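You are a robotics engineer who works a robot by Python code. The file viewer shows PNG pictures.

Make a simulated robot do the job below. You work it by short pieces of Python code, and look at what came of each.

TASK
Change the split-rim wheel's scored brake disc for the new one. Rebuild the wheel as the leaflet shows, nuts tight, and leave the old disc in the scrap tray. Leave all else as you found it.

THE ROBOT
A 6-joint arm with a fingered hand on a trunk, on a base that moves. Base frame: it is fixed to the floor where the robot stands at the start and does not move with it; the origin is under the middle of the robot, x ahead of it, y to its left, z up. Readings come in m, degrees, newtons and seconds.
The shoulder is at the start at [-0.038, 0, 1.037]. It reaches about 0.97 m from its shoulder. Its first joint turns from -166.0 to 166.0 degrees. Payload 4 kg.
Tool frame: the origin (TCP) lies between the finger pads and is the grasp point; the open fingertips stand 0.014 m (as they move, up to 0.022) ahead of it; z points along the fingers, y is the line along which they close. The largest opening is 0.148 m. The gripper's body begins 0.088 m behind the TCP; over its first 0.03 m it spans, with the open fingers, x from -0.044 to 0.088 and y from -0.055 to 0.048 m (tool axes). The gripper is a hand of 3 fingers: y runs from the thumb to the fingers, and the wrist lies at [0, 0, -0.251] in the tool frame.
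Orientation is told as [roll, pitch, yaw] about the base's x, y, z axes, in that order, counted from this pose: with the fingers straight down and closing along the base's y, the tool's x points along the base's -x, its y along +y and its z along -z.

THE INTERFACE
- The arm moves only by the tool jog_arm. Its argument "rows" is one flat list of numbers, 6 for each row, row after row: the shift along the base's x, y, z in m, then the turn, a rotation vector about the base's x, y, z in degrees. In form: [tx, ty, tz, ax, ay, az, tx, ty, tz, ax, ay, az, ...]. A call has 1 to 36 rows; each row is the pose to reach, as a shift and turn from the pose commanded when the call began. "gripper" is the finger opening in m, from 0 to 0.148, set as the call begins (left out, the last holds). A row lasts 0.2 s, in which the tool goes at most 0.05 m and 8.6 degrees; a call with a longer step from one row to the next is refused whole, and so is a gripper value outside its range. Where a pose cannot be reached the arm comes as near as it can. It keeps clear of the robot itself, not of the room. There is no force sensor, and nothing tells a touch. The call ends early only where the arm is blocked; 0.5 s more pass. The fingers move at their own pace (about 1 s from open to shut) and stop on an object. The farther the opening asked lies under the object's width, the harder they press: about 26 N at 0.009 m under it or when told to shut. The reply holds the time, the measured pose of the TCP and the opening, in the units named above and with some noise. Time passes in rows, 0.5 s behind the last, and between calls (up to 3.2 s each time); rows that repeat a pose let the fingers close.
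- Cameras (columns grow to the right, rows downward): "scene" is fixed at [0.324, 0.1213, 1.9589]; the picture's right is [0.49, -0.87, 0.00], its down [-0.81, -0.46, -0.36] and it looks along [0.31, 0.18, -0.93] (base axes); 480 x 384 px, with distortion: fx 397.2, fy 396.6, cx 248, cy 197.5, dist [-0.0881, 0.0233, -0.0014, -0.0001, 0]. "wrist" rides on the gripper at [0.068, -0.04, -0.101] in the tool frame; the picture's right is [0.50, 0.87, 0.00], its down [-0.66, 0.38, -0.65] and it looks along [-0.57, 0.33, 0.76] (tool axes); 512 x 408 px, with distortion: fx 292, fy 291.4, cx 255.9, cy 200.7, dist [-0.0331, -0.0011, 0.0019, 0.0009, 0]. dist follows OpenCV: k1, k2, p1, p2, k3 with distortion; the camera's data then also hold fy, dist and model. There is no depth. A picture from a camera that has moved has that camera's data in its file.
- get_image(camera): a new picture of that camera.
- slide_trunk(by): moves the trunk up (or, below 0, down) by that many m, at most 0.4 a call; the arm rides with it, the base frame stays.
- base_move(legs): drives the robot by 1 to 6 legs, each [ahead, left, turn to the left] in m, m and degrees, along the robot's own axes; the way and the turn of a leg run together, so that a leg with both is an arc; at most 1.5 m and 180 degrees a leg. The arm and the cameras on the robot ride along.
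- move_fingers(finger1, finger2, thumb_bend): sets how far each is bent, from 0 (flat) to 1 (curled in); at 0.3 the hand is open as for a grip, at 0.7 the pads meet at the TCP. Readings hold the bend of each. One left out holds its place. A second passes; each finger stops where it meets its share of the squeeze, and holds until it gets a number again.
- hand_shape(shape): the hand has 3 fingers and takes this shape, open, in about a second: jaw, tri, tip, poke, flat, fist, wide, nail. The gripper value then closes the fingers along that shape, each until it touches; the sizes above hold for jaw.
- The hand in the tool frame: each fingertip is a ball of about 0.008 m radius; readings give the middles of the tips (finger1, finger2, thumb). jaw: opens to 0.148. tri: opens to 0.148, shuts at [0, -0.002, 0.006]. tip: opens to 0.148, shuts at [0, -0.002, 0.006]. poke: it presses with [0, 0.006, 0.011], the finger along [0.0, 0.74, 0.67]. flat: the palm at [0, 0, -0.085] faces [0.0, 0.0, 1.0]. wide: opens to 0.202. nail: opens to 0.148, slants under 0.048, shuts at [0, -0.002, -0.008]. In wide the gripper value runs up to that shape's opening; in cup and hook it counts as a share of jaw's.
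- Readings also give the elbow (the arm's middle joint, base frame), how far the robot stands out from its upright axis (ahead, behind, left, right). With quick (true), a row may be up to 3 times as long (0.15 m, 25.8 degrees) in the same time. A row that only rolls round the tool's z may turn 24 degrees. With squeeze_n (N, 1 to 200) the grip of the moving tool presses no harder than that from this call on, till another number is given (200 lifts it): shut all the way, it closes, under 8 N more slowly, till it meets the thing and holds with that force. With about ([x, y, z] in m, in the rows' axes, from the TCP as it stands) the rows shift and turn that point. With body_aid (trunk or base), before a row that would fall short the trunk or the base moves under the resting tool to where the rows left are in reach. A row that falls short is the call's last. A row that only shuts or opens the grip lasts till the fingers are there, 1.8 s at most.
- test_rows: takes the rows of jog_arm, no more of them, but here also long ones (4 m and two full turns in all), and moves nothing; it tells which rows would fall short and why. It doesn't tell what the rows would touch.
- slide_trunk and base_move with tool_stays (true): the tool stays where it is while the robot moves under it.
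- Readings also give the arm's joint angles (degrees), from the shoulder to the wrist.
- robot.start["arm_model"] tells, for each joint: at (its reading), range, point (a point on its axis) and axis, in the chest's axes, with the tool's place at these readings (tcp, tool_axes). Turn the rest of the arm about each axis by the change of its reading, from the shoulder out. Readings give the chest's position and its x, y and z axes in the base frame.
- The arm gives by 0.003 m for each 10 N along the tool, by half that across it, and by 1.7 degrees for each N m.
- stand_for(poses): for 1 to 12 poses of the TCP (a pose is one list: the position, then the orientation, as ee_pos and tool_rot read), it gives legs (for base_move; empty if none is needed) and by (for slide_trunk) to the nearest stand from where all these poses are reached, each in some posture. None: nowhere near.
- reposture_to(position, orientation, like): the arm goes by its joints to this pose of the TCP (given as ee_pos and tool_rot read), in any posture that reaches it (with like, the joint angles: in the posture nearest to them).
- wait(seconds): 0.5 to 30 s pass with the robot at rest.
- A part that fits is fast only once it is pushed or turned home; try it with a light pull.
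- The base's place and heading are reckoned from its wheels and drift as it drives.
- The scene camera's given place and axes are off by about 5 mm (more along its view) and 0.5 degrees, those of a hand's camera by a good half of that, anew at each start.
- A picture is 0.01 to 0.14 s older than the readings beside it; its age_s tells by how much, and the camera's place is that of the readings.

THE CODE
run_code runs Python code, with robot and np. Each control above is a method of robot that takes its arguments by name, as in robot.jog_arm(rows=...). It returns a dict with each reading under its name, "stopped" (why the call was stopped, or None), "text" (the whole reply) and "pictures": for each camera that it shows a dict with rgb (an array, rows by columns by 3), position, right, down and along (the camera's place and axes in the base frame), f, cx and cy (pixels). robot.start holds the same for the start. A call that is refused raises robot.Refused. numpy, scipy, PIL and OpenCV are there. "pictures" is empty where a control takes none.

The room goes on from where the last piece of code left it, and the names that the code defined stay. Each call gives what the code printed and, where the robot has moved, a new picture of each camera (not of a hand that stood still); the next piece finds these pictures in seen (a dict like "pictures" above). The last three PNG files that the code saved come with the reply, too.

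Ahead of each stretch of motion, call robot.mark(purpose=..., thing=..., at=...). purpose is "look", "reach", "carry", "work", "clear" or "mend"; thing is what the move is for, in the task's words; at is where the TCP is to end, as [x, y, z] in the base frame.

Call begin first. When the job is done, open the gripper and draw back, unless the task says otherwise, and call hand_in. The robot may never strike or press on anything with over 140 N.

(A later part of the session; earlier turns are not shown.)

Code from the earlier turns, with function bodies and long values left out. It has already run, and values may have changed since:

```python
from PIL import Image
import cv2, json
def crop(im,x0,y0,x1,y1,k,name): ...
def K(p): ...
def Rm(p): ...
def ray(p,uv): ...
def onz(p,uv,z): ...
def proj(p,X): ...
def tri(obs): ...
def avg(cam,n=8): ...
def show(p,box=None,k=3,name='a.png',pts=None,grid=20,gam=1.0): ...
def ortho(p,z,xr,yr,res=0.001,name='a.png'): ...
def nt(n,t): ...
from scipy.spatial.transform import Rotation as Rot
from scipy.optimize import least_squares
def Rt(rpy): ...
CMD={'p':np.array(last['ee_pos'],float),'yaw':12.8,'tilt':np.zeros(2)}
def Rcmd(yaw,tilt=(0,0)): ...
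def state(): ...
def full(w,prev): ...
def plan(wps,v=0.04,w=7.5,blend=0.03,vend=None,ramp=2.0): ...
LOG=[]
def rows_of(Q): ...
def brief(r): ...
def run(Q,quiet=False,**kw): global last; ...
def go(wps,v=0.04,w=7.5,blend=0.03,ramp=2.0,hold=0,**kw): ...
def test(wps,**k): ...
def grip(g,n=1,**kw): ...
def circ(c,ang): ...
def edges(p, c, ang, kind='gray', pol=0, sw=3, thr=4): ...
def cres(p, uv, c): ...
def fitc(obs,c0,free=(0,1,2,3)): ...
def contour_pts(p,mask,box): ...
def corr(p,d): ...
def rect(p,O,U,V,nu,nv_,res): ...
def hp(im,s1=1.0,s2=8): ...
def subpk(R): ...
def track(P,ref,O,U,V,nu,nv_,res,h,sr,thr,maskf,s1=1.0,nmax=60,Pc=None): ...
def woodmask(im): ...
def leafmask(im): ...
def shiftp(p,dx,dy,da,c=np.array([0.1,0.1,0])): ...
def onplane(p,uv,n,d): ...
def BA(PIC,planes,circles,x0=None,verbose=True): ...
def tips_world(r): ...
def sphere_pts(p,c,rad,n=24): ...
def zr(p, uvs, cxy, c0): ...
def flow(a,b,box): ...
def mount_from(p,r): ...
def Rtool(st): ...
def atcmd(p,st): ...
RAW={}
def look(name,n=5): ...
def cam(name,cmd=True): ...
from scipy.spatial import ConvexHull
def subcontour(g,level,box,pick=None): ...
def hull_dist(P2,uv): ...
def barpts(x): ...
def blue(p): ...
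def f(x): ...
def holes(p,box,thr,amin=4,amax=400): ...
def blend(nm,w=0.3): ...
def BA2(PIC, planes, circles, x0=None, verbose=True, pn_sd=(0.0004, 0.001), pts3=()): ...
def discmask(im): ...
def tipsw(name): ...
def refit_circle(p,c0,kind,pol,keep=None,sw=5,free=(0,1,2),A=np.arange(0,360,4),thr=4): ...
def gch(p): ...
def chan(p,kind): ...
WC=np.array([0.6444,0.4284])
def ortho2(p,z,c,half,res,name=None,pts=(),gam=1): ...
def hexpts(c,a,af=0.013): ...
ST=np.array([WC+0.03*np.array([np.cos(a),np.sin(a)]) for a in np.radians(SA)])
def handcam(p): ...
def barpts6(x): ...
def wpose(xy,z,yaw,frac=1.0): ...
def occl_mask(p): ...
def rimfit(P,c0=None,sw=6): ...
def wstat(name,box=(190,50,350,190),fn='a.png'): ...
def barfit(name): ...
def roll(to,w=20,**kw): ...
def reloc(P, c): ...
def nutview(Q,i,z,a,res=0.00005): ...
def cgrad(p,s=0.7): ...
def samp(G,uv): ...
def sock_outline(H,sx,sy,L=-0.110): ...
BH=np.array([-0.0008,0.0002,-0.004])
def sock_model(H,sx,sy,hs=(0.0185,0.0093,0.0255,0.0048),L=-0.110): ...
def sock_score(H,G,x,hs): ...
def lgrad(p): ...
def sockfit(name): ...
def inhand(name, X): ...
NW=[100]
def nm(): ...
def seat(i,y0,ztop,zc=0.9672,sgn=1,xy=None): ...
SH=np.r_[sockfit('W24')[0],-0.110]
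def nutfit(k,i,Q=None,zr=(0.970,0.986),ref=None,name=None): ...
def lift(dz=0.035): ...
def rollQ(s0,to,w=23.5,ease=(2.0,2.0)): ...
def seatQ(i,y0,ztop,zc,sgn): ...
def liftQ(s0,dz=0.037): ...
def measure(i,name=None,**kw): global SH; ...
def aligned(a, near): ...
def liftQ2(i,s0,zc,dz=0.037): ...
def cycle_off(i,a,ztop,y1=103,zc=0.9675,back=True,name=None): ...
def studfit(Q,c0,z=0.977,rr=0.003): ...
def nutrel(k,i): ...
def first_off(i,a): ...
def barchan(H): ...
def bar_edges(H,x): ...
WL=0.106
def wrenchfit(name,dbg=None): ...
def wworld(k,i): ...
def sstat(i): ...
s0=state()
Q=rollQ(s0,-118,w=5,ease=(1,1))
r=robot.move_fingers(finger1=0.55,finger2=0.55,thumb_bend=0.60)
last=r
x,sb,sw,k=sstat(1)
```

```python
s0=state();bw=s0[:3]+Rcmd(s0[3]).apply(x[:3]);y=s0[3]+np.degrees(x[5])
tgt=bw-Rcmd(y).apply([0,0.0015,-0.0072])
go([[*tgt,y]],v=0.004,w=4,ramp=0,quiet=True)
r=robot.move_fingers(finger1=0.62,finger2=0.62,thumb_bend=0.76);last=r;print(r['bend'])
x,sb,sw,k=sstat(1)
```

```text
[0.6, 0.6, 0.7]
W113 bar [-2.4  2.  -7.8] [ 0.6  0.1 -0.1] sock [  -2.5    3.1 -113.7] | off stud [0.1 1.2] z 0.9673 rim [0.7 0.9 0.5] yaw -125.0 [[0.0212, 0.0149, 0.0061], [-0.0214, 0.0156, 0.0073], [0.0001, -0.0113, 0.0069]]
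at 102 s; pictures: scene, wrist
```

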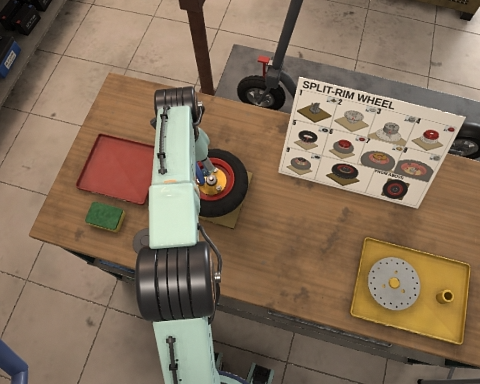

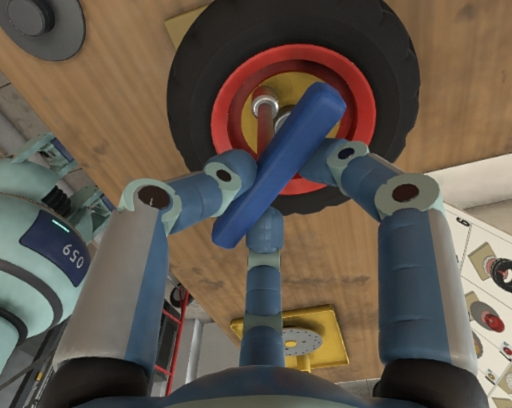

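```python
WO=np.array([0.0002,0.0007]);BA_=0.0
def setw(x,sb):
    global BHx,SH,BA_
    BHx=x[:3].copy();SH=sb.copy();BA_=np.degrees(x[5])
def wpose(xy,z,yaw,frac=1.0):
    d=SH-BHx;L=np.linalg.norm(d)
    rv=np.degrees(np.array([-d[1],d[0]])/L)*frac            # lean in the hand's axes that stands the wrench upright
    tilt=Rot.from_euler('z',yaw,degrees=True).apply([rv[0],rv[1],0])[:2]
    o=Rcmd(yaw,tilt).apply(BHx);o[:2]*=frac
    return np.r_[np.array([xy[0],xy[1],z+L])-o,yaw,tilt]
def measure(i,name=None,**kw):
    k=nm();P=look(k,4);x,sb,m,n=wrenchfit(k);setw(x,sb);nf=nutfit(k,i,name=name,**kw);c=rimfit(P)[0]
    print(k,'nut',i,[float(v) for v in nf[:3]],nf[3],'rel stud',nutrel(k,i)[0],'bar',np.round(x[:3]*1000,1),np.round(np.degrees(x[3:]),1),'SH',np.round(sb*1000,1),'rim',np.round((c[:3]-[*WC,0.9835])*1000,1),'t',last['time_s'])
    return nf
def liftQ2(i,s0,zc,ztop=1.004):
    N=ST[i]+WO;y=s0[3];dz=ztop-zc
    return np.array([wpose(N,zc+0.0005,y-1,0.45),wpose(N,zc+0.003,y-2,0.8),wpose(N,zc+0.009,y-2,0.8),wpose(N,zc+0.009+(dz-0.009)*0.45,y-2,0.6),wpose(N,zc+0.009+(dz-0.009)*0.85,y-2,0.25),wpose(N,ztop,y-2,0)])
def stroke_off(i,zc,y1=103,back=-203,name=None,pre=None):
    Q=np.array([state()]) if pre is None else pre
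    Q=np.r_[Q[1:] if pre is None else Q,rollQ(Q[-1],y1)];Q=np.r_[Q,liftQ2(i,Q[-1],zc)]
    if back is not None: Q2=rollQ(Q[-1],back,ease=(2,3))
    if back is not None and len(Q)+len(Q2)<=36: run(np.r_[Q,Q2],quiet=True)
    else:
        run(Q,quiet=True)
        if back is not None: run(Q2,quiet=True)
    return measure(i,name)
setw(x,sb);SH=np.r_[BHx[:2]+[0,0.004],SH[2]]
robot.mark(purpose='work',thing='nut',at=list(wpose(ST[1]+WO,0.967,0,0)[:3]))
pre=np.array([wpose(ST[1]+WO,0.967,y,0) for y in(-120,-114,-107,-99)])
nf=stroke_off(1,0.967,pre=pre,name='a.png')
```

```text
W114 nut 1 [0.973, 5.0, 31.8] [-0.02  0.05] rel stud -3.0 bar [-1.7 -1.1 -9.6] [ 4.9 -0.9 -2.2] SH [   0.1    7.9 -115.2] rim [ 0.5  1.5 -0.1] t 109.7
at 110 s; pictures: scene, wrist, a.png
```

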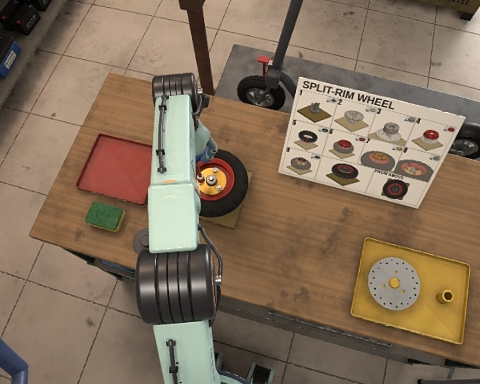

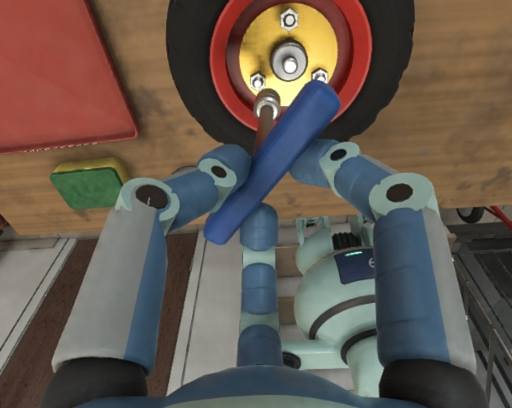

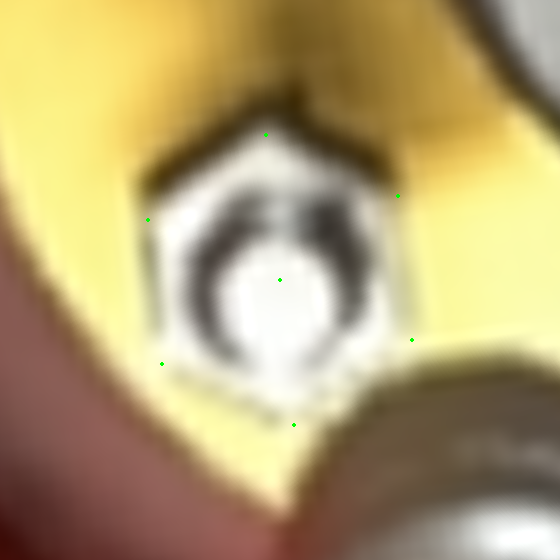

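```python
def aligned(a,near):
    y=a+30-BA_;return y+60*round((near-y)/60)
def plan_from(s0,wps,**k):
    sv=state();CMD['p'],CMD['yaw'],CMD['tilt']=s0[:3].copy(),s0[3],s0[4:].copy()
    try: return plan(wps,**k)
    finally: CMD['p'],CMD['yaw'],CMD['tilt']=sv[:3],sv[3],sv[4:]
def seatQ(i,y0,ztop,zc,sgn):
    N=ST[i]+WO;zh=max(ztop,0.977)
    Q1=plan([wpose(N,zh+0.008,y0-sgn*2),wpose(N,ztop+0.002,y0-sgn*2)],v=0.02,w=8,blend=0.003,ramp=1.5)
    zs=np.linspace(ztop+0.002,zc,4)[1:]
    Q2=[wpose(N,z,y0+sgn*(2*k-1)) for k,z in enumerate(zs)]+[wpose(N,zc,y0+sgn*7,0.5),wpose(N,zc,y0+sgn*14,0)]
    return np.r_[Q1,Q2]
def seat(i,a,ztop,sgn=1,near=-200):
    zc=max(ztop-0.005,0.9667);y0=aligned(a,near)
    run(seatQ(i,y0,ztop,zc,sgn),quiet=True);x,sb,sw,k=sstat(i)
    return sw[2]<ztop-0.0025,zc,sw
def cyc(i,nf,name=None,**kw):
    ok,zc,sw=seat(i,nf[1],nf[0])
    if not ok: print('NOT SEATED');return None
    return stroke_off(i,zc,name=name,**kw)
nf1=cyc(1,(0.9735,5.0),'a.png')
```

```text
W115 bar [-1.6 -1.1 -9.8] [ 1.3 -1.2 -2.4] sock [   0.7    1.2 -115.8] | off stud [-0.6 -0.4] z 0.9682 rim [-0.1 -0.   0.1] yaw -188.8 [[0.0189, 0.0132, 0.0077], [-0.0199, 0.0119, 0.0068], [0.0004, -0.0132, 0.0093]]
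W116 nut 1 [0.9739, 8.1, 25.9] [-0.03 -0.02] rel stud -3.9 bar [-1.8 -1.7 -9.9] [ 4.2 -1.3 -1.9] SH [   0.6    6.  -115.6] rim [-0.2  1.5  0.1] t 119.1
at 119 s; pictures: scene, wrist, a.png
```

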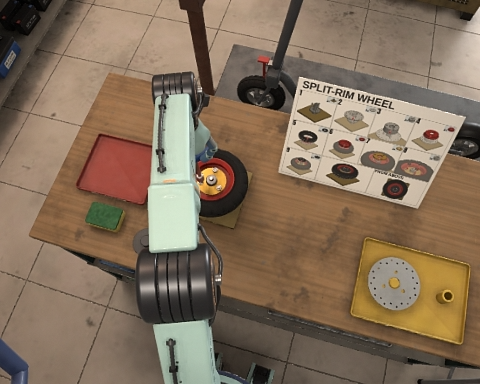

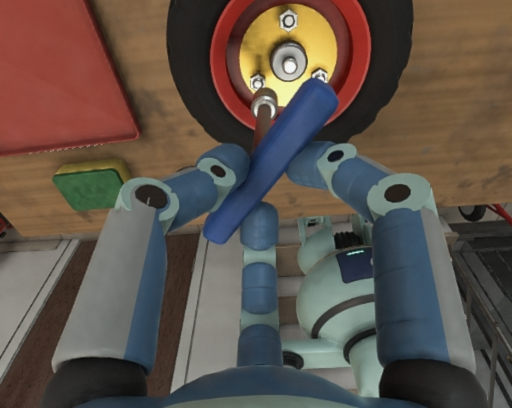

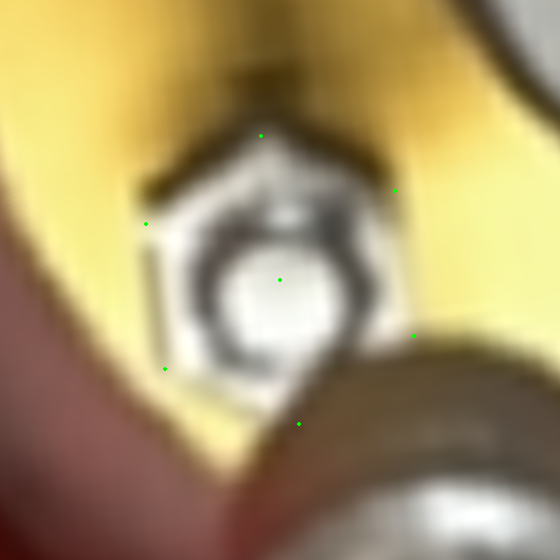

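```python
nf1=cyc(1,(0.9745,nf1[1]),'a.png')
if nf1: nf1=cyc(1,(max(nf1[0],0.9755),nf1[1]),'b.png')
```

```text
W117 bar [-1.8 -1.8 -9.1] [ 1.1 -0.6 -2. ] sock [  -0.6    0.1 -115.1] | off stud [1.8 0.6] z 0.9748 rim [-1.  -0.1 -4.5] yaw -186.0 [[0.017, 0.0118, 0.0056], [-0.0199, 0.0111, 0.0063], [-0.0002, -0.0143, 0.0085]]
NOT SEATED
at 121 s; pictures: scene, wrist
```

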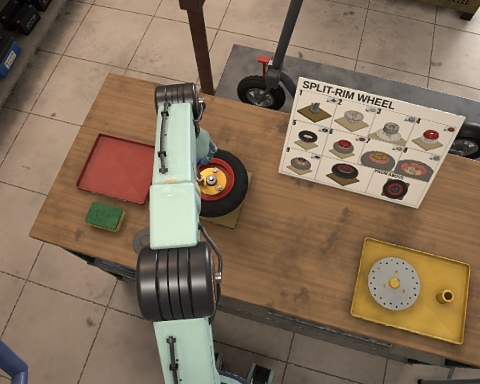

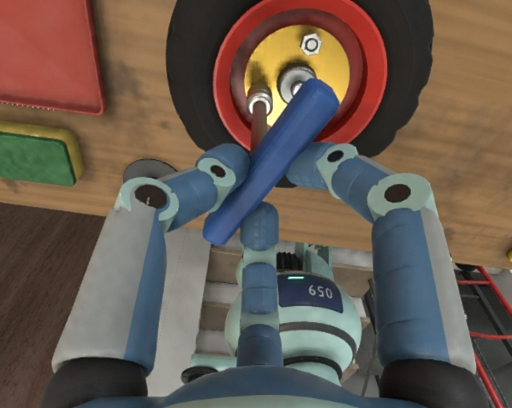

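```python
def hover_meas(i):
    k=nm();look(k,3);x,sb,sw=wworld(k,i);return x,sb,sw
def pressQ(i,corr_xy,y0,ztop,zc,sgn,sweep=0):
    N=ST[i]+WO+corr_xy
    zs=[ztop+0.0015,ztop-0.0008,(ztop+zc)/2-0.0005,zc]
    Q=[wpose(N,z,y0+sgn*d) for z,d in zip(zs,(-2,-2,0,2))]
    ys=np.arange(7,sweep+1,6.0);Q+=[wpose(N,zc,y0+sgn*d) for d in ys];e=ys[-1] if len(ys) else 2
    Q+=[wpose(ST[i]+WO,zc,y0+sgn*(e+5),0.5),wpose(ST[i]+WO,zc,y0+sgn*(e+12),0)]
    return np.array(Q)
robot.mark(purpose='mend',thing='nut',at=list(wpose(ST[1]+WO,0.9785,-200)[:3]))
SH=np.r_[0.0,0.007,SH[2]]
run([wpose(ST[1]+WO,0.976,-190,0.4),wpose(ST[1]+WO,0.9785,-195,0.8),wpose(ST[1]+WO,0.9785,-200,1),wpose(ST[1]+WO,0.9785,-200,1)],quiet=True)
x,sb,sw=hover_meas(1)
show(cam('W%d'%NW[0]),(225,65,305,135),10,'a.png',grid=10,gam=0.8)
```

```text
W118 bar [-1.8 -1.8 -9.8] [ 3.9 -1.1 -2. ] sock [   0.3    5.4 -115.5] | off stud [1.1 1.2] z 0.9787 rim [-0.6  1.  -0. ] yaw -200.0 [[0.017, 0.0118, 0.0056], [-0.0199, 0.0111, 0.0063], [-0.0002, -0.0143, 0.0085]]
at 122 s; pictures: scene, wrist, a.png
```

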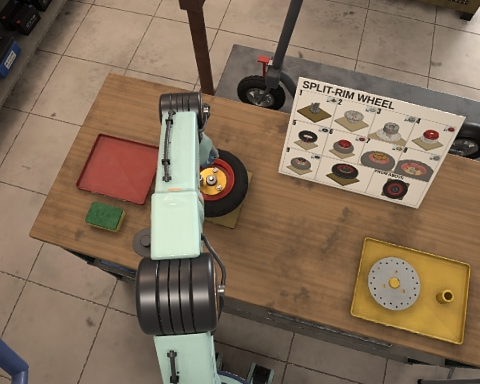

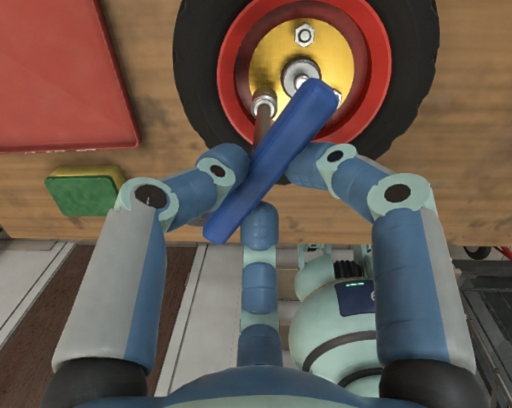

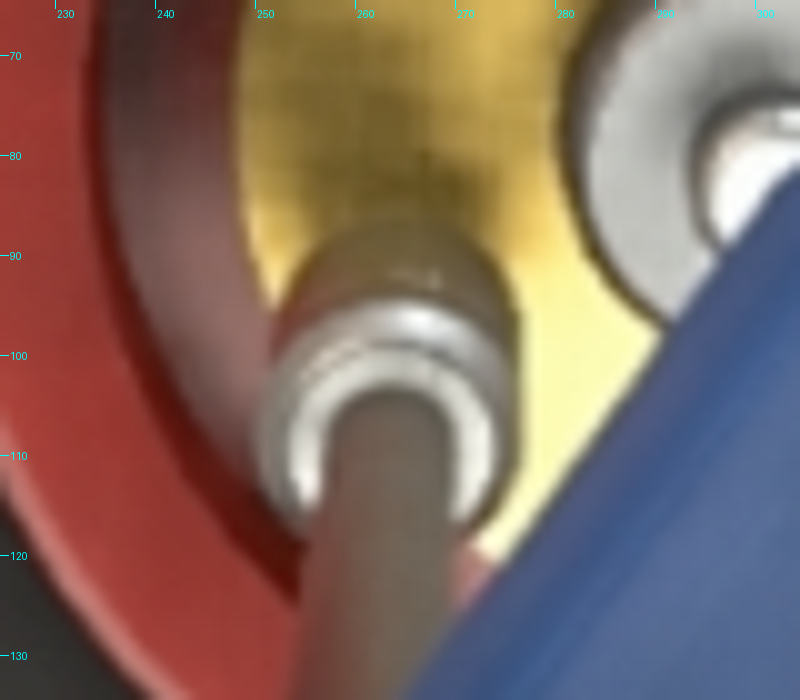

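```python
BIAS=np.array([-0.0004,0.0001])
cx=-(sw[:2]-ST[1]-BIAS)
run(pressQ(1,cx,-200,0.9748,0.9698,1,sweep=20),quiet=True);x,sb,sw,k=sstat(1)
```

```text
W119 bar [-2.  -2.4 -8.6] [ 1.8 -1.2 -1.8] sock [   0.3    0.8 -114.5] | off stud [ 0.1 -0.1] z 0.9714 rim [-0.1 -0.1 -0.2] yaw -169.0 [[0.017, 0.0118, 0.0056], [-0.0199, 0.0111, 0.0063], [-0.0002, -0.0143, 0.0085]]
at 125 s; pictures: scene, wrist
```

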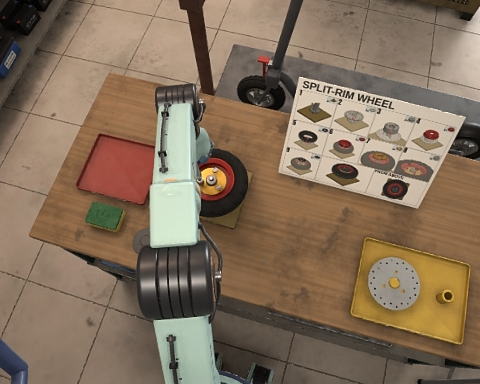

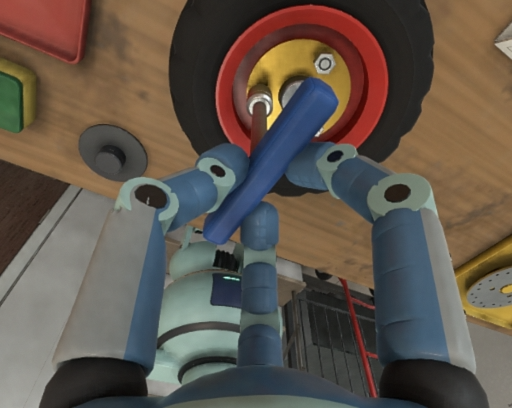

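```python
def seat(i,a,ztop,sgn=1,near=-200,sweep=0,depth=0.005):
    global SH
    zc=max(ztop-depth,0.9667);y0=aligned(a,near);N=ST[i]+WO;zh=max(ztop,0.977)+0.002
    Q=plan([wpose(N,zh+0.006,y0-sgn*2),wpose(N,zh,y0-sgn*2)],v=0.018,w=8,blend=0.003,ramp=2)
    run(Q,quiet=True);x,sb,sw=hover_meas(i)
    cx=-(sw[:2]-ST[i]-BIAS);dz=zh-sw[2]
    Q=pressQ(i,cx,y0,ztop,zc,sgn,sweep);Q[:,2]+=np.clip(dz,-0.002,0.002)
    run(Q,quiet=True);x,sb,sw,k=sstat(i)
    return sw[2]<ztop-0.0022,zc,sw
setw(x,sb);SH=np.r_[0.3e-3,0.0058,SH[2]]
nf1=stroke_off(1,0.9705,name='a.png')
nf1=cyc(1,(max(nf1[0],0.9755),nf1[1]),'b.png')
```

```text
W120 nut 1 [0.9749, 11.7, 23.3] [-0.15  0.28] rel stud -2.7 bar [ -1.8  -2.1 -10.1] [ 3.8 -1.4 -1.6] SH [   0.8    5.  -115.9] rim [0.2 1.1 0.1] t 131.8
W121 bar [ -1.8  -2.1 -10. ] [ 3.8 -1.1 -1.6] sock [   0.3    4.9 -115.7] | off stud [ 0.9 -0.4] z 0.9809 rim [-0.2  1.  -1.7] yaw -198.7 [[0.0164, 0.0123, 0.0057], [-0.0183, 0.0108, 0.0064], [-0.0002, -0.0143, 0.0085]]
W122 bar [-1.9 -2.4 -9.7] [ 2.3 -1.1 -1.7] sock [   0.3    1.9 -115.6] | off stud [-0.3 -0.3] z 0.9690 rim [ 0.2 -0.9  0.2] yaw -182.7 [[0.0164, 0.0123, 0.0057], [-0.0183, 0.0108, 0.0064], [-0.0002, -0.0143, 0.0085]]
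W123 nut 1 [0.9752, 8.8, 26.8] [0.  0.3] rel stud -0.9 bar [ -1.8  -2.3 -10.3] [ 3.7 -1.6 -1.5] SH [   1.3    4.5 -116. ] rim [ 0.   1.1 -0.4] t 142.1
at 142 s; pictures: scene, wrist, a.png, b.png
```

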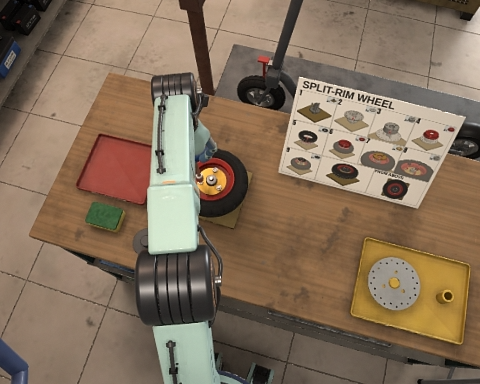

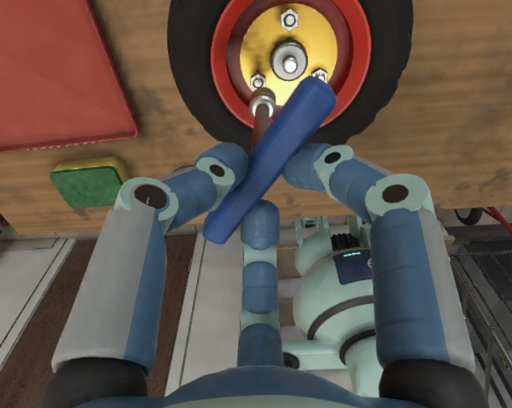

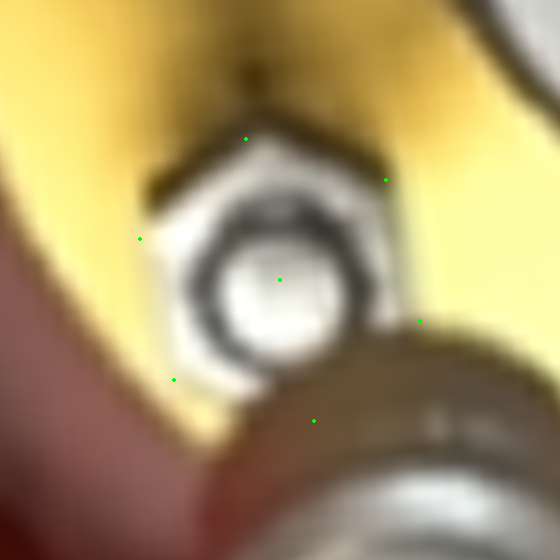

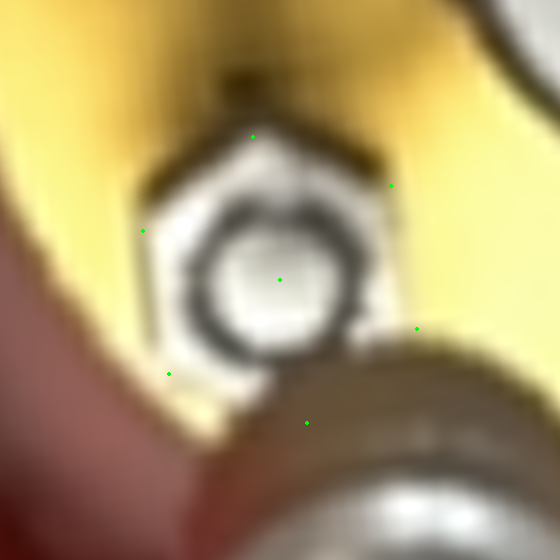

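```python
liftQ2.__defaults__=(1.009,)
nf1=cyc(1,(0.9762,8.5),'a.png')
if nf1: nf1=cyc(1,(0.9774,nf1[1]),'b.png')
```

```text
W124 bar [ -1.9  -2.4 -10.1] [ 3.6 -1.4 -1.5] sock [   0.8    4.2 -115.9] | off stud [ 0.7 -1. ] z 0.9784 rim [0.1 1.8 0.8] yaw -202.0 [[0.0164, 0.0123, 0.0057], [-0.0164, 0.0105, 0.0063], [-0.0004, -0.0148, 0.0082]]
W125 bar [ -1.8  -2.5 -10.2] [ 1.6 -0.9 -1.4] sock [  -0.     0.4 -116.1] | off stud [-0.3 -0.2] z 0.9722 rim [ 0.5  0.5 -0.2] yaw -186.0 [[0.0164, 0.0123, 0.0057], [-0.0164, 0.0105, 0.0063], [-0.0004, -0.0148, 0.0082]]
W126 nut 1 [0.9767, 8.3, 29.1] [-0.11  0.4 ] rel stud 0.6 bar [ -1.8  -2.4 -10.5] [ 3.6 -1.8 -1.3] SH [   1.5    4.3 -116.2] rim [-0.4  0.9 -0.1] t 152.0
W127 bar [ -2.   -2.5 -10.1] [ 3.4 -1.1 -1.2] sock [   0.2    3.7 -115.9] | off stud [ 0.8 -1.5] z 0.9798 rim [ 0.9  2.2 -0.1] yaw -202.4 [[0.0157, 0.0111, 0.0062], [-0.0164, 0.0105, 0.0063], [-0.0004, -0.0148, 0.0082]]
W128 bar [ -1.9  -2.8 -10.1] [ 2.2 -0.9 -1.1] sock [  -0.2    1.3 -116. ] | off stud [-0.1 -0.9] z 0.9714 rim [0.3 0.3 1. ] yaw -186.4 [[0.0142, 0.0108, 0.0049], [-0.0164, 0.0105, 0.0063], [-0.0004, -0.0148, 0.0082]]
W129 nut 1 [0.9769, 8.6, 37.1] [ 0.02 -0.08] rel stud 0.5 bar [ -1.9  -2.6 -10.6] [ 3.8 -1.7 -1.3] SH [   1.3    4.3 -116.3] rim [ 0.2  1.5 -0.7] t 162.1
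at 162 s; pictures: scene, wrist, a.png, b.png
```

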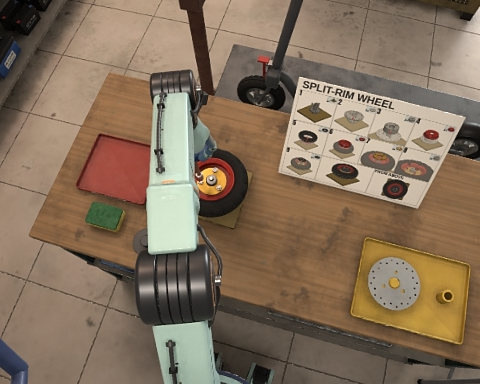

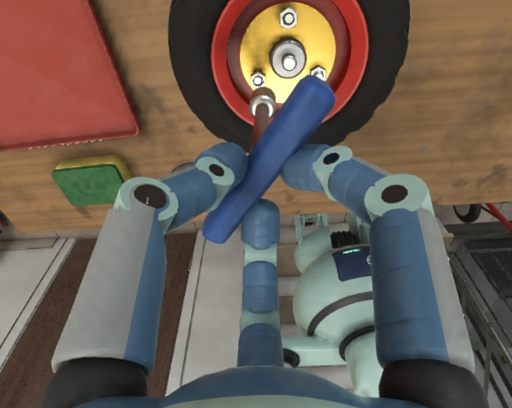

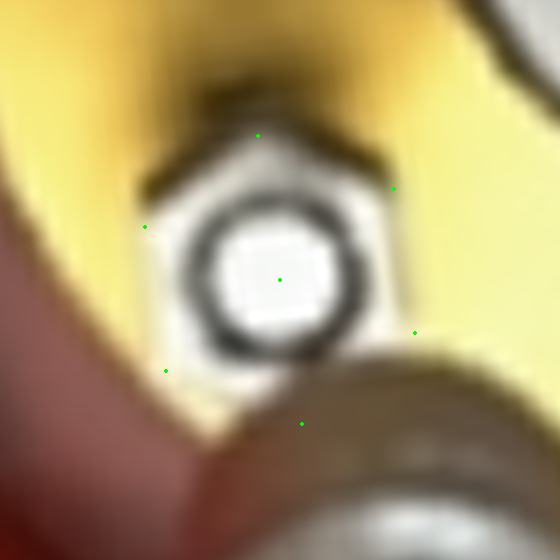

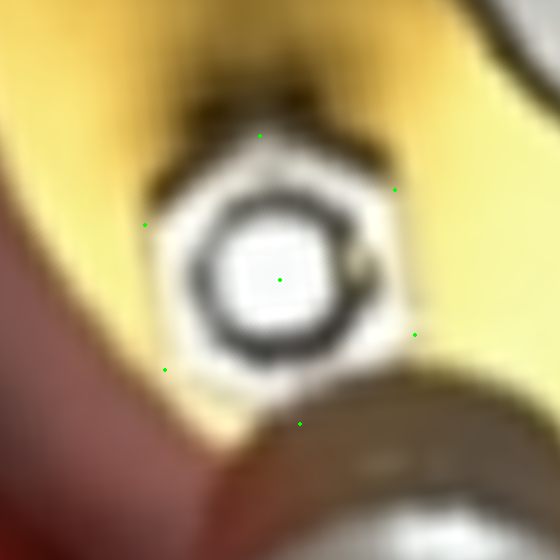

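```python
robot.mark(purpose='work',thing='nut',at=list(wpose(ST[2]+WO,0.9675,-197,0)[:3]))
SH=SH+[-0.0007,-0.0005,0]
def seat(i,a,ztop,sgn=1,near=-200,sweep=0,depth=0.005,via=None):
    zc=max(ztop-depth,0.9667);y0=aligned(a,near);N=ST[i]+WO;zh=max(ztop,0.977)+0.002
    Q=plan(([wpose(N,via,y0-sgn*2)] if via else [])+[wpose(N,zh+0.006,y0-sgn*2),wpose(N,zh,y0-sgn*2)],v=0.018,w=8,blend=0.012 if via else 0.003,ramp=2)
    run(Q,quiet=True);x,sb,sw=hover_meas(i)
    cx=-(sw[:2]-ST[i]-BIAS);dz=zh-sw[2]
    Q=pressQ(i,cx,y0,ztop,zc,sgn,sweep);Q[:,2]+=np.clip(dz,-0.002,0.002)*0.5
    run(Q,quiet=True);x,sb,sw,k=sstat(i)
    return sw[2]<ztop-0.0022,zc,sw
ok,zc,sw=seat(2,12,0.9725,via=1.003,depth=0.0055)
if ok:
    run(rollQ(state(),state()[3]+30,w=7,ease=(1,1)),quiet=True);sstat(2)
```

```text
W130 bar [ -2.   -2.7 -10.4] [ 3.9 -1.6 -1.3] sock [   1.1    4.5 -116.1] | off stud [-1.5 -2.1] z 0.9795 rim [ 1.   2.2 -0.3] yaw -198.7 [[0.0142, 0.0108, 0.0049], [-0.0157, 0.0113, 0.005], [-0.0004, -0.0148, 0.0082]]
W131 bar [ -1.4  -2.3 -10. ] [ 1.8 -0.7 -8.3] sock [   0.1    0.8 -116. ] | off stud [ 0.5 -0.4] z 0.9676 rim [-0.5  0.3 -0.2] yaw -182.7 [[0.014, 0.013, 0.0048], [-0.0178, 0.0089, 0.0055], [-0.0004, -0.0148, 0.0082]]
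W132 bar [ -1.3  -2.3 -10.2] [ 1.4 -0.  -7.6] sock [  -1.     0.2 -116.2] | off stud [ 0.8 -0. ] z 0.9675 rim [ 0.4  1.  -0.4] yaw -152.7 [[0.014, 0.013, 0.0048], [-0.0178, 0.0089, 0.0055], [-0.0004, -0.0148, 0.0082]]
at 166 s; pictures: scene, wrist
```

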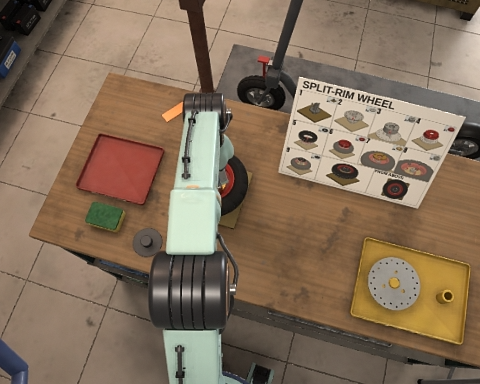

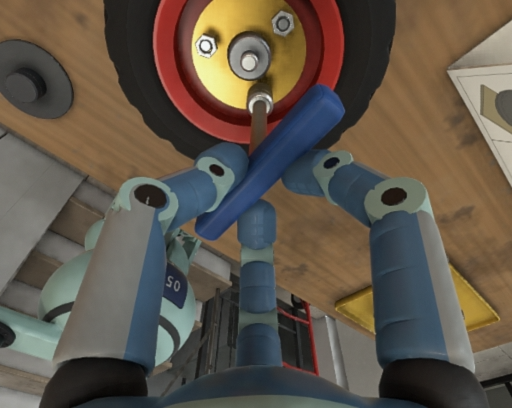

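```python
nf2=stroke_off(2,0.967,y1=104,name='a.png')
for zt in(0.9735,0.9745):
    if nf2: nf2=cyc(2,(zt,nf2[1]),'b.png',y1=104)
```

```text
W133 nut 2 [0.9733, 4.1, 32.2] [ 0.05 -0.33] rel stud -2.9 bar [-1.8 -2.9 -9.6] [ 3.5 -0.5 -3.1] SH [  -0.7    3.5 -115.4] rim [ 0.8  2.8 -0.5] t 173.5
W134 bar [ -1.7  -2.5 -10.6] [ 4.1 -1.7 -3.6] sock [   1.7    5.  -116.2] | off stud [-3.2 -2.4] z 0.9782 rim [ 0.6  2.8 -0.2] yaw -204.8 [[0.0146, 0.0114, 0.0055], [-0.0168, 0.0098, 0.0044], [-0.0004, -0.0148, 0.0082]]
W135 bar [ -1.7  -2.5 -10.7] [ 1.7 -0.8 -3.4] sock [  -0.1    0.5 -116.6] | off stud [-0.1 -0.5] z 0.9685 rim [ 0.4  0.7 -0.7] yaw -188.8 [[0.0146, 0.0114, 0.0055], [-0.0168, 0.0098, 0.0044], [-0.0004, -0.0148, 0.0082]]
W136 nut 2 [0.9747, 5.2, 36.1] [ 0.07 -0.34] rel stud -1.3 bar [ -1.8  -2.7 -10.3] [ 3.6 -1.2 -2.8] SH [   0.6    3.9 -116. ] rim [0.5 2.8 0.5] t 183.6
W137 bar [ -1.7  -2.4 -10.9] [ 3.9 -1.7 -3.1] sock [   1.7    4.6 -116.7] | off stud [-0.7 -1.2] z 0.9779 rim [-0.4  1.7  0.4] yaw -204.0 [[0.0146, 0.0114, 0.0055], [-0.0165, 0.01, 0.0055], [-0.0004, -0.0148, 0.0082]]
W138 bar [ -1.7  -2.6 -10.8] [ 1.8 -1.1 -3.1] sock [   0.4    0.7 -116.7] | off stud [-0.3 -0.7] z 0.9697 rim [-0.1  0.8 -0.1] yaw -188.0 [[0.0146, 0.0114, 0.0055], [-0.0171, 0.0098, 0.0052], [-0.0004, -0.0148, 0.0082]]
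W139 nut 2 [0.9752, 5.8, 34.1] [ 0.04 -0.36] rel stud -0.8 bar [ -1.8  -2.7 -10.2] [ 3.6 -1.3 -2.5] SH [   0.7    3.8 -116. ] rim [0.2 2.8 0.5] t 193.7
at 194 s; pictures: scene, wrist, a.png, b.png
```

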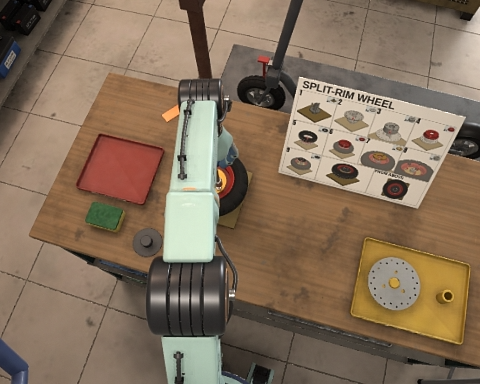

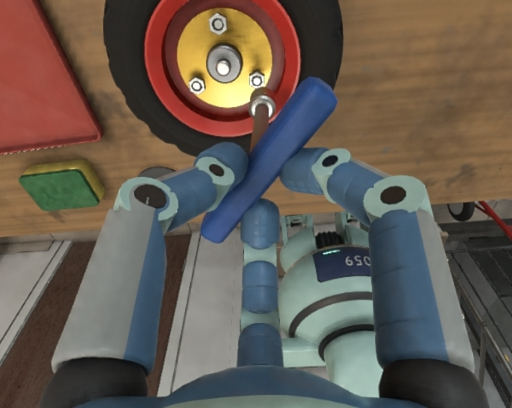

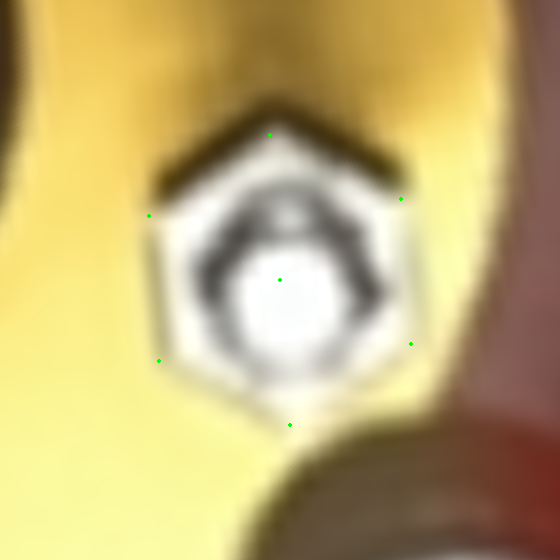

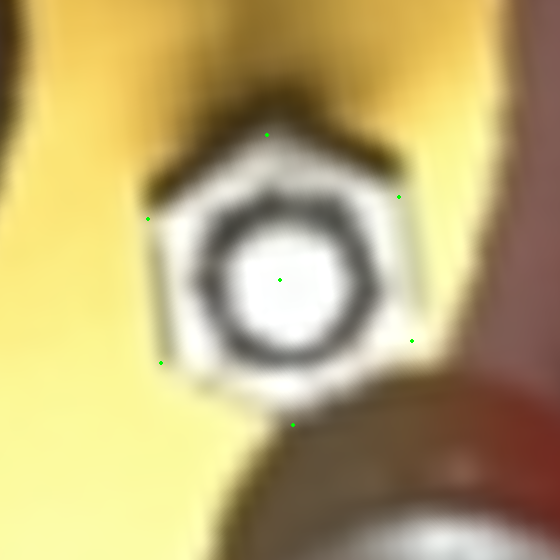

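```python
WO=np.array([0.0003,0.0018]);SH=SH+[0.0007,0.0006,0]
nf2=cyc(2,(0.9757,nf2[1]),'a.png',y1=105)
if nf2:
    SH=SH+[0.0007,0.0006,0]
    nf2=cyc(2,(0.9767,nf2[1]),'b.png',y1=107,back=None)
```

```text
W140 bar [ -1.7  -2.5 -11. ] [ 3.7 -1.7 -2.8] sock [   1.6    4.3 -116.7] | off stud [-0.  -0.2] z 0.9791 rim [ 0.2  2.2 -0.8] yaw -203.7 [[0.0146, 0.0114, 0.0055], [-0.0162, 0.0096, 0.0049], [-0.0004, -0.0148, 0.0082]]
W141 bar [ -1.8  -2.7 -10.8] [ 2.2 -1.7 -3. ] sock [   1.4    1.3 -116.6] | off stud [ 0.2 -0.8] z 0.9706 rim [-1.5  1.5 -0.4] yaw -187.7 [[0.0146, 0.0114, 0.0055], [-0.0162, 0.0096, 0.0049], [-0.0004, -0.0148, 0.0082]]
W142 nut 2 [0.976, 8.4, 36.9] [ 0.06 -0.3 ] rel stud -0.0 bar [ -1.8  -2.8 -10.4] [ 3.6 -1.3 -2.5] SH [   0.7    3.8 -116.2] rim [0.2 3.4 0.3] t 203.7
W143 bar [ -1.7  -2.7 -11. ] [ 3.8 -1.6 -2.7] sock [   1.4    4.2 -116.7] | off stud [ 0.6 -0.4] z 0.9792 rim [-0.2  2.4 -0.7] yaw -201.1 [[0.0135, 0.0107, 0.0055], [-0.0162, 0.0096, 0.0049], [-0.0004, -0.0148, 0.0082]]
W144 bar [ -1.8  -2.8 -10.4] [ 2.4 -0.9 -2.8] sock [   0.     1.5 -116.3] | off stud [-0.1 -0.6] z 0.9712 rim [0.2 0.9 0.6] yaw -185.1 [[0.0135, 0.0107, 0.0055], [-0.0162, 0.0096, 0.0049], [-0.0004, -0.0148, 0.0082]]
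W145 nut 2 [0.976, 15.3, 28.8] [0.2 0.2] rel stud -0.6 bar [ -1.8  -2.8 -11. ] [ 3.5 -1.6 -2.6] SH [   1.2    3.6 -116.8] rim [0.3 2.3 0.1] t 210.9
at 211 s; pictures: scene, wrist, a.png, b.png
```

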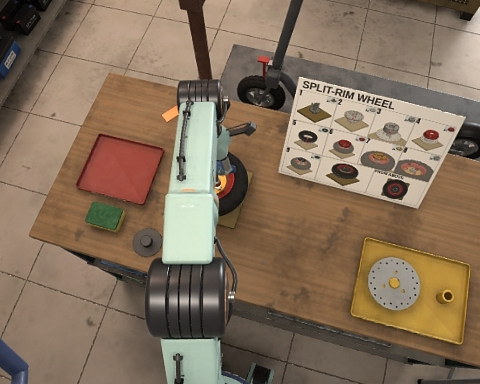

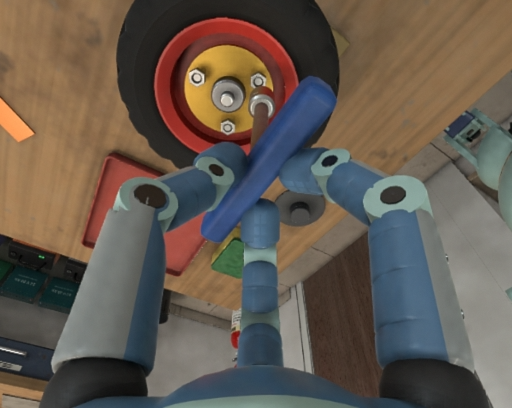

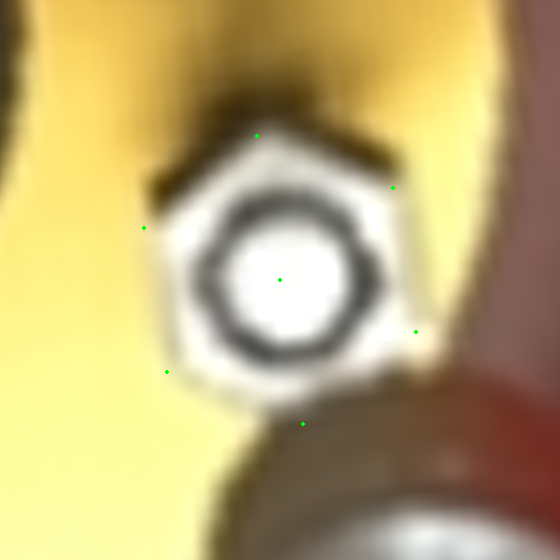

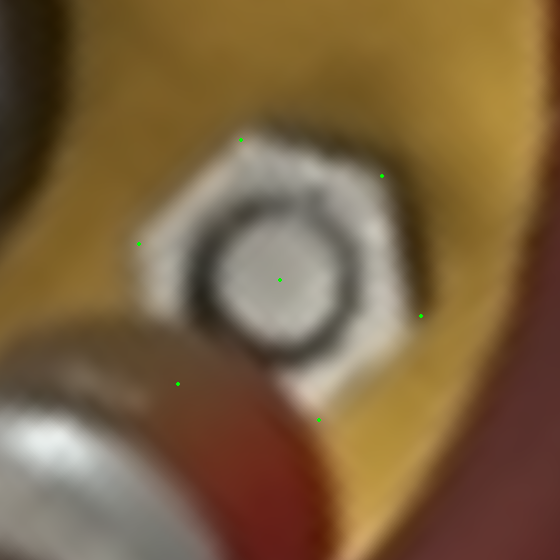

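```python
k='W145';print([nutrel(k,i) for i in range(3)],[nutfit(k,i)[:2] for i in range(3)])
for k2 in('W132','W141','W144','W119'): print(k2,[nutrel(k2,i) for i in ((0,1) if k2!='W119' else (0,))])
P=cam(k);Q=reloc(P,rimfit(P)[0])
Image.fromarray(np.hstack([ortho2(Q,0.977,ST[i],0.011,0.00005) for i in range(3)])).save('a.png')
E=np.array([np.r_[(np.array(r_['ee_pos'])-st[:3])*1000,(Rot.from_euler('xyz',r_['tool_rot'],degrees=True)*Rcmd(st[3],st[4:]).inv()).as_rotvec(degrees=True)] for st,r_ in LOG[14:]])
for j in range(0,len(E),8): print(j,np.round(E[j:j+8].mean(0),2))
print(last['robot x, y, heading'],last['chest position'])
```

```text
[(np.float64(0.4), np.float64(0.05)), (np.float64(-0.3), np.float64(0.18)), (np.float64(-0.6), np.float64(-0.29))] [(np.float64(0.9782), np.float64(8.7)), (np.float64(0.9768), np.float64(10.7)), (np.float64(0.976), np.float64(15.3))]
W132 [(np.float64(-1.2), np.float64(0.06)), (np.float64(0.5), np.float64(0.37))]
W141 [(np.float64(0.2), np.float64(-0.36)), (np.float64(-0.0), np.float64(0.09))]
W144 [(np.float64(-1.0), np.float64(-0.19)), (np.float64(0.2), np.float64(0.06))]
W119 [(np.float64(-0.3), np.float64(-0.15))]
0 [ 0.97  0.93  0.43 -0.01  0.06 -0.06]
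8 [ 0.54  0.53 -0.13  0.13  0.01 -0.11]
16 [ 0.65  0.58  0.14  0.02  0.14 -0.05]
24 [0.64 0.59 0.46 0.19 0.11 0.04]
32 [ 0.1   0.08  0.05  0.12  0.18 -0.01]
40 [-0.19 -0.43 -0.27  0.1   0.12 -0.05]
48 [-0.12 -0.51 -0.07  0.04  0.09  0.04]
[0.1558, 0.1325, 12.8] [0.105, 0.1187, 1.1422]
at 211 s; pictures: a.png
```

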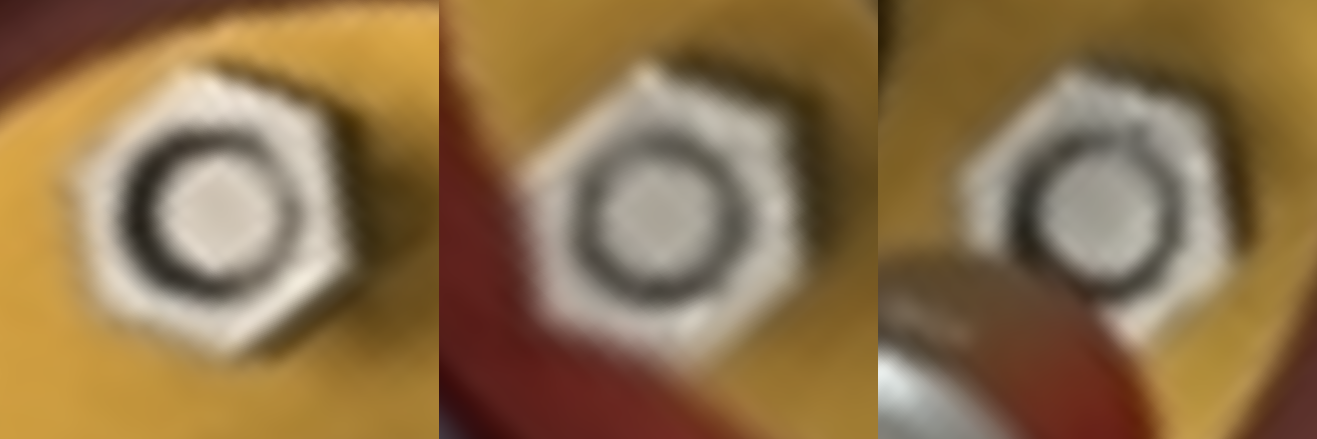

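```python
T3=tri([(cam('W13'),(259.5,93.5)),(cam('W12'),(282,195)),(cam('W14'),(259.6,119.5))]);print(T3);TUBE=T3[0]
robot.mark(purpose='carry',thing='socket wrench',at=list(wpose(TUBE[:2],0.885,15.8)[:3]))
h=wpose(TUBE[:2],0.94,15.8)
wps=[[0.625,0.27,1.135,80,0,0],[0.645,-0.12,1.09,25,*h[4:]],h+[0,0,0.012,0,0,0],h]
print(test(wps)[:150])
go(wps,v=0.048,w=8.4,blend=0.06)
k=nm();P=look(k,4);x,sb,m,n=wrenchfit(k);st=state();sw=Rcmd(st[3],st[4:]).apply(sb)+st[:3];print(x,sb,sw)
show(P,(210,55,320,150),9,'a.png',grid=10,pts=np.vstack([proj(P,circ([*TUBE[:2],TUBE[2],0.0157],np.arange(0,360,15))),proj(P,circ([*TUBE[:2],0.883,0.0157],np.arange(0,360,15)))]))
```

```text
(array([ 0.6764, -0.2617,  0.9228]), [0.0005, 0.0002, 0.0003])
every row is in reach
fingertips at the last pose, as now bent (base frame): [[0.661, -0.251, 1.051], [0.69, -0.244, 1.051], [0.681, -0.273, 1.048]]
t=214.8 pos=[0.6777, -0.258, 1.0566] rot=[-3.5, 1.4, 15.9] w=0.0149 bend=[0.65, 0.64, 0.69] j=[48.3, 45.6, 0.0, 53.1, 1.9, 74.9, -141.4] stop=None  err(mm)= [ 0.2 -0.1 -0.2]
[-0.0014 -0.0028 -0.011   0.0686 -0.0194 -0.041 ] [ 0.0008  0.0045 -0.1168] [ 0.6757 -0.2611  0.94  ]
at 215 s; pictures: scene, wrist, a.png
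```

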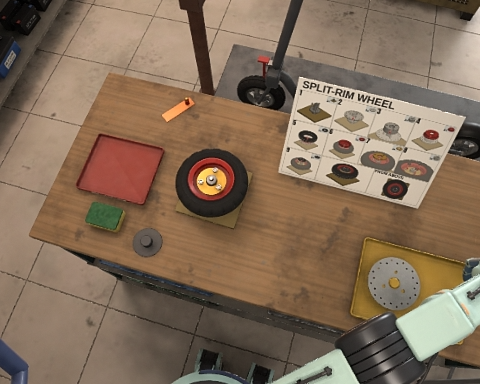

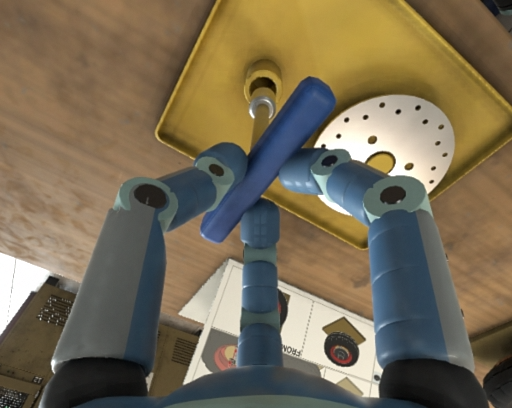

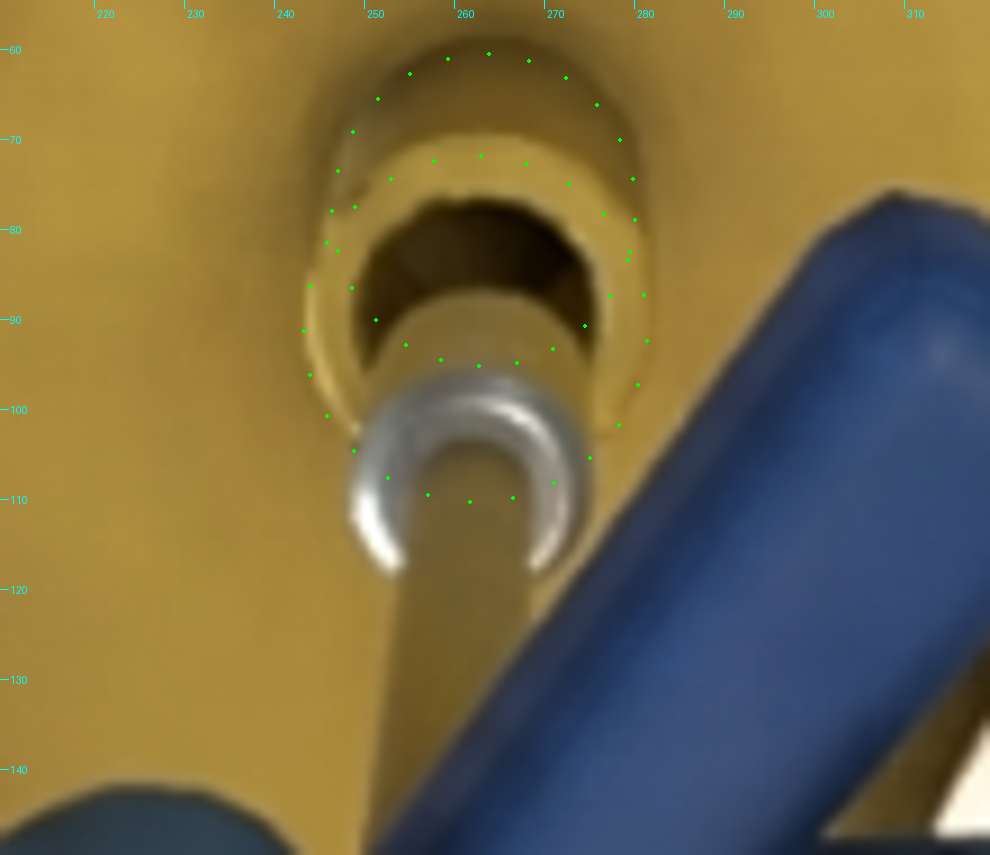

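```python
def tubefit(k):
    P=cam(k);H=P
    ang=np.degrees(np.arctan2(*(P['position'][:2]-TUBE[:2])[::-1]))+np.arange(-95,96,6)
    c=np.array([*TUBE,0.0112])
    for sw_ in(4,2):
        e=edges(P,c,ang,'r',1,sw_,6);c,m=fitc([(P,e)],c,(0,1,3))
    return c,m
print(tubefit('W13'),tubefit('W14'));c,m=tubefit(k);print(c,m)
d=np.r_[c[:2]-sw[:2],0,0,0,0];print(d)
s0=state()+d
go([s0+[0,0,-0.012,0,0,0],s0+[0,0,-0.0555,0,0,0]],v=0.011,blend=0.004)
k=nm();P=look(k,3);x,sb,m,n=wrenchfit(k);st=state();sw=Rcmd(st[3],st[4:]).apply(sb)+st[:3];print(x,sb,sw)
```

```text
(array([ 0.6762, -0.2623,  0.9228,  0.0108]), 0.14224572605424457) (array([ 0.676 , -0.2626,  0.9228,  0.0109]), 0.16724774882775667)
[ 0.6756 -0.2626  0.9228  0.0112] 0.10899764971429804
[-0.0001 -0.0016  0.      0.      0.      0.    ]
t=216.7 pos=[0.678, -0.2599, 1.0031] rot=[-3.5, 1.4, 15.9] w=0.0149 bend=[0.65, 0.64, 0.69] j=[48.0, 47.9, 0.0, 57.7, 1.9, 68.0, -141.4] stop=None  err(mm)= [ 0.7 -0.5  1.8]
[-0.0018 -0.0032 -0.0095  0.1203  0.011  -0.0302] [-0.0027  0.0095 -0.1148] [ 0.6708 -0.2586  0.8863]
at 217 s; pictures: scene, wrist
```

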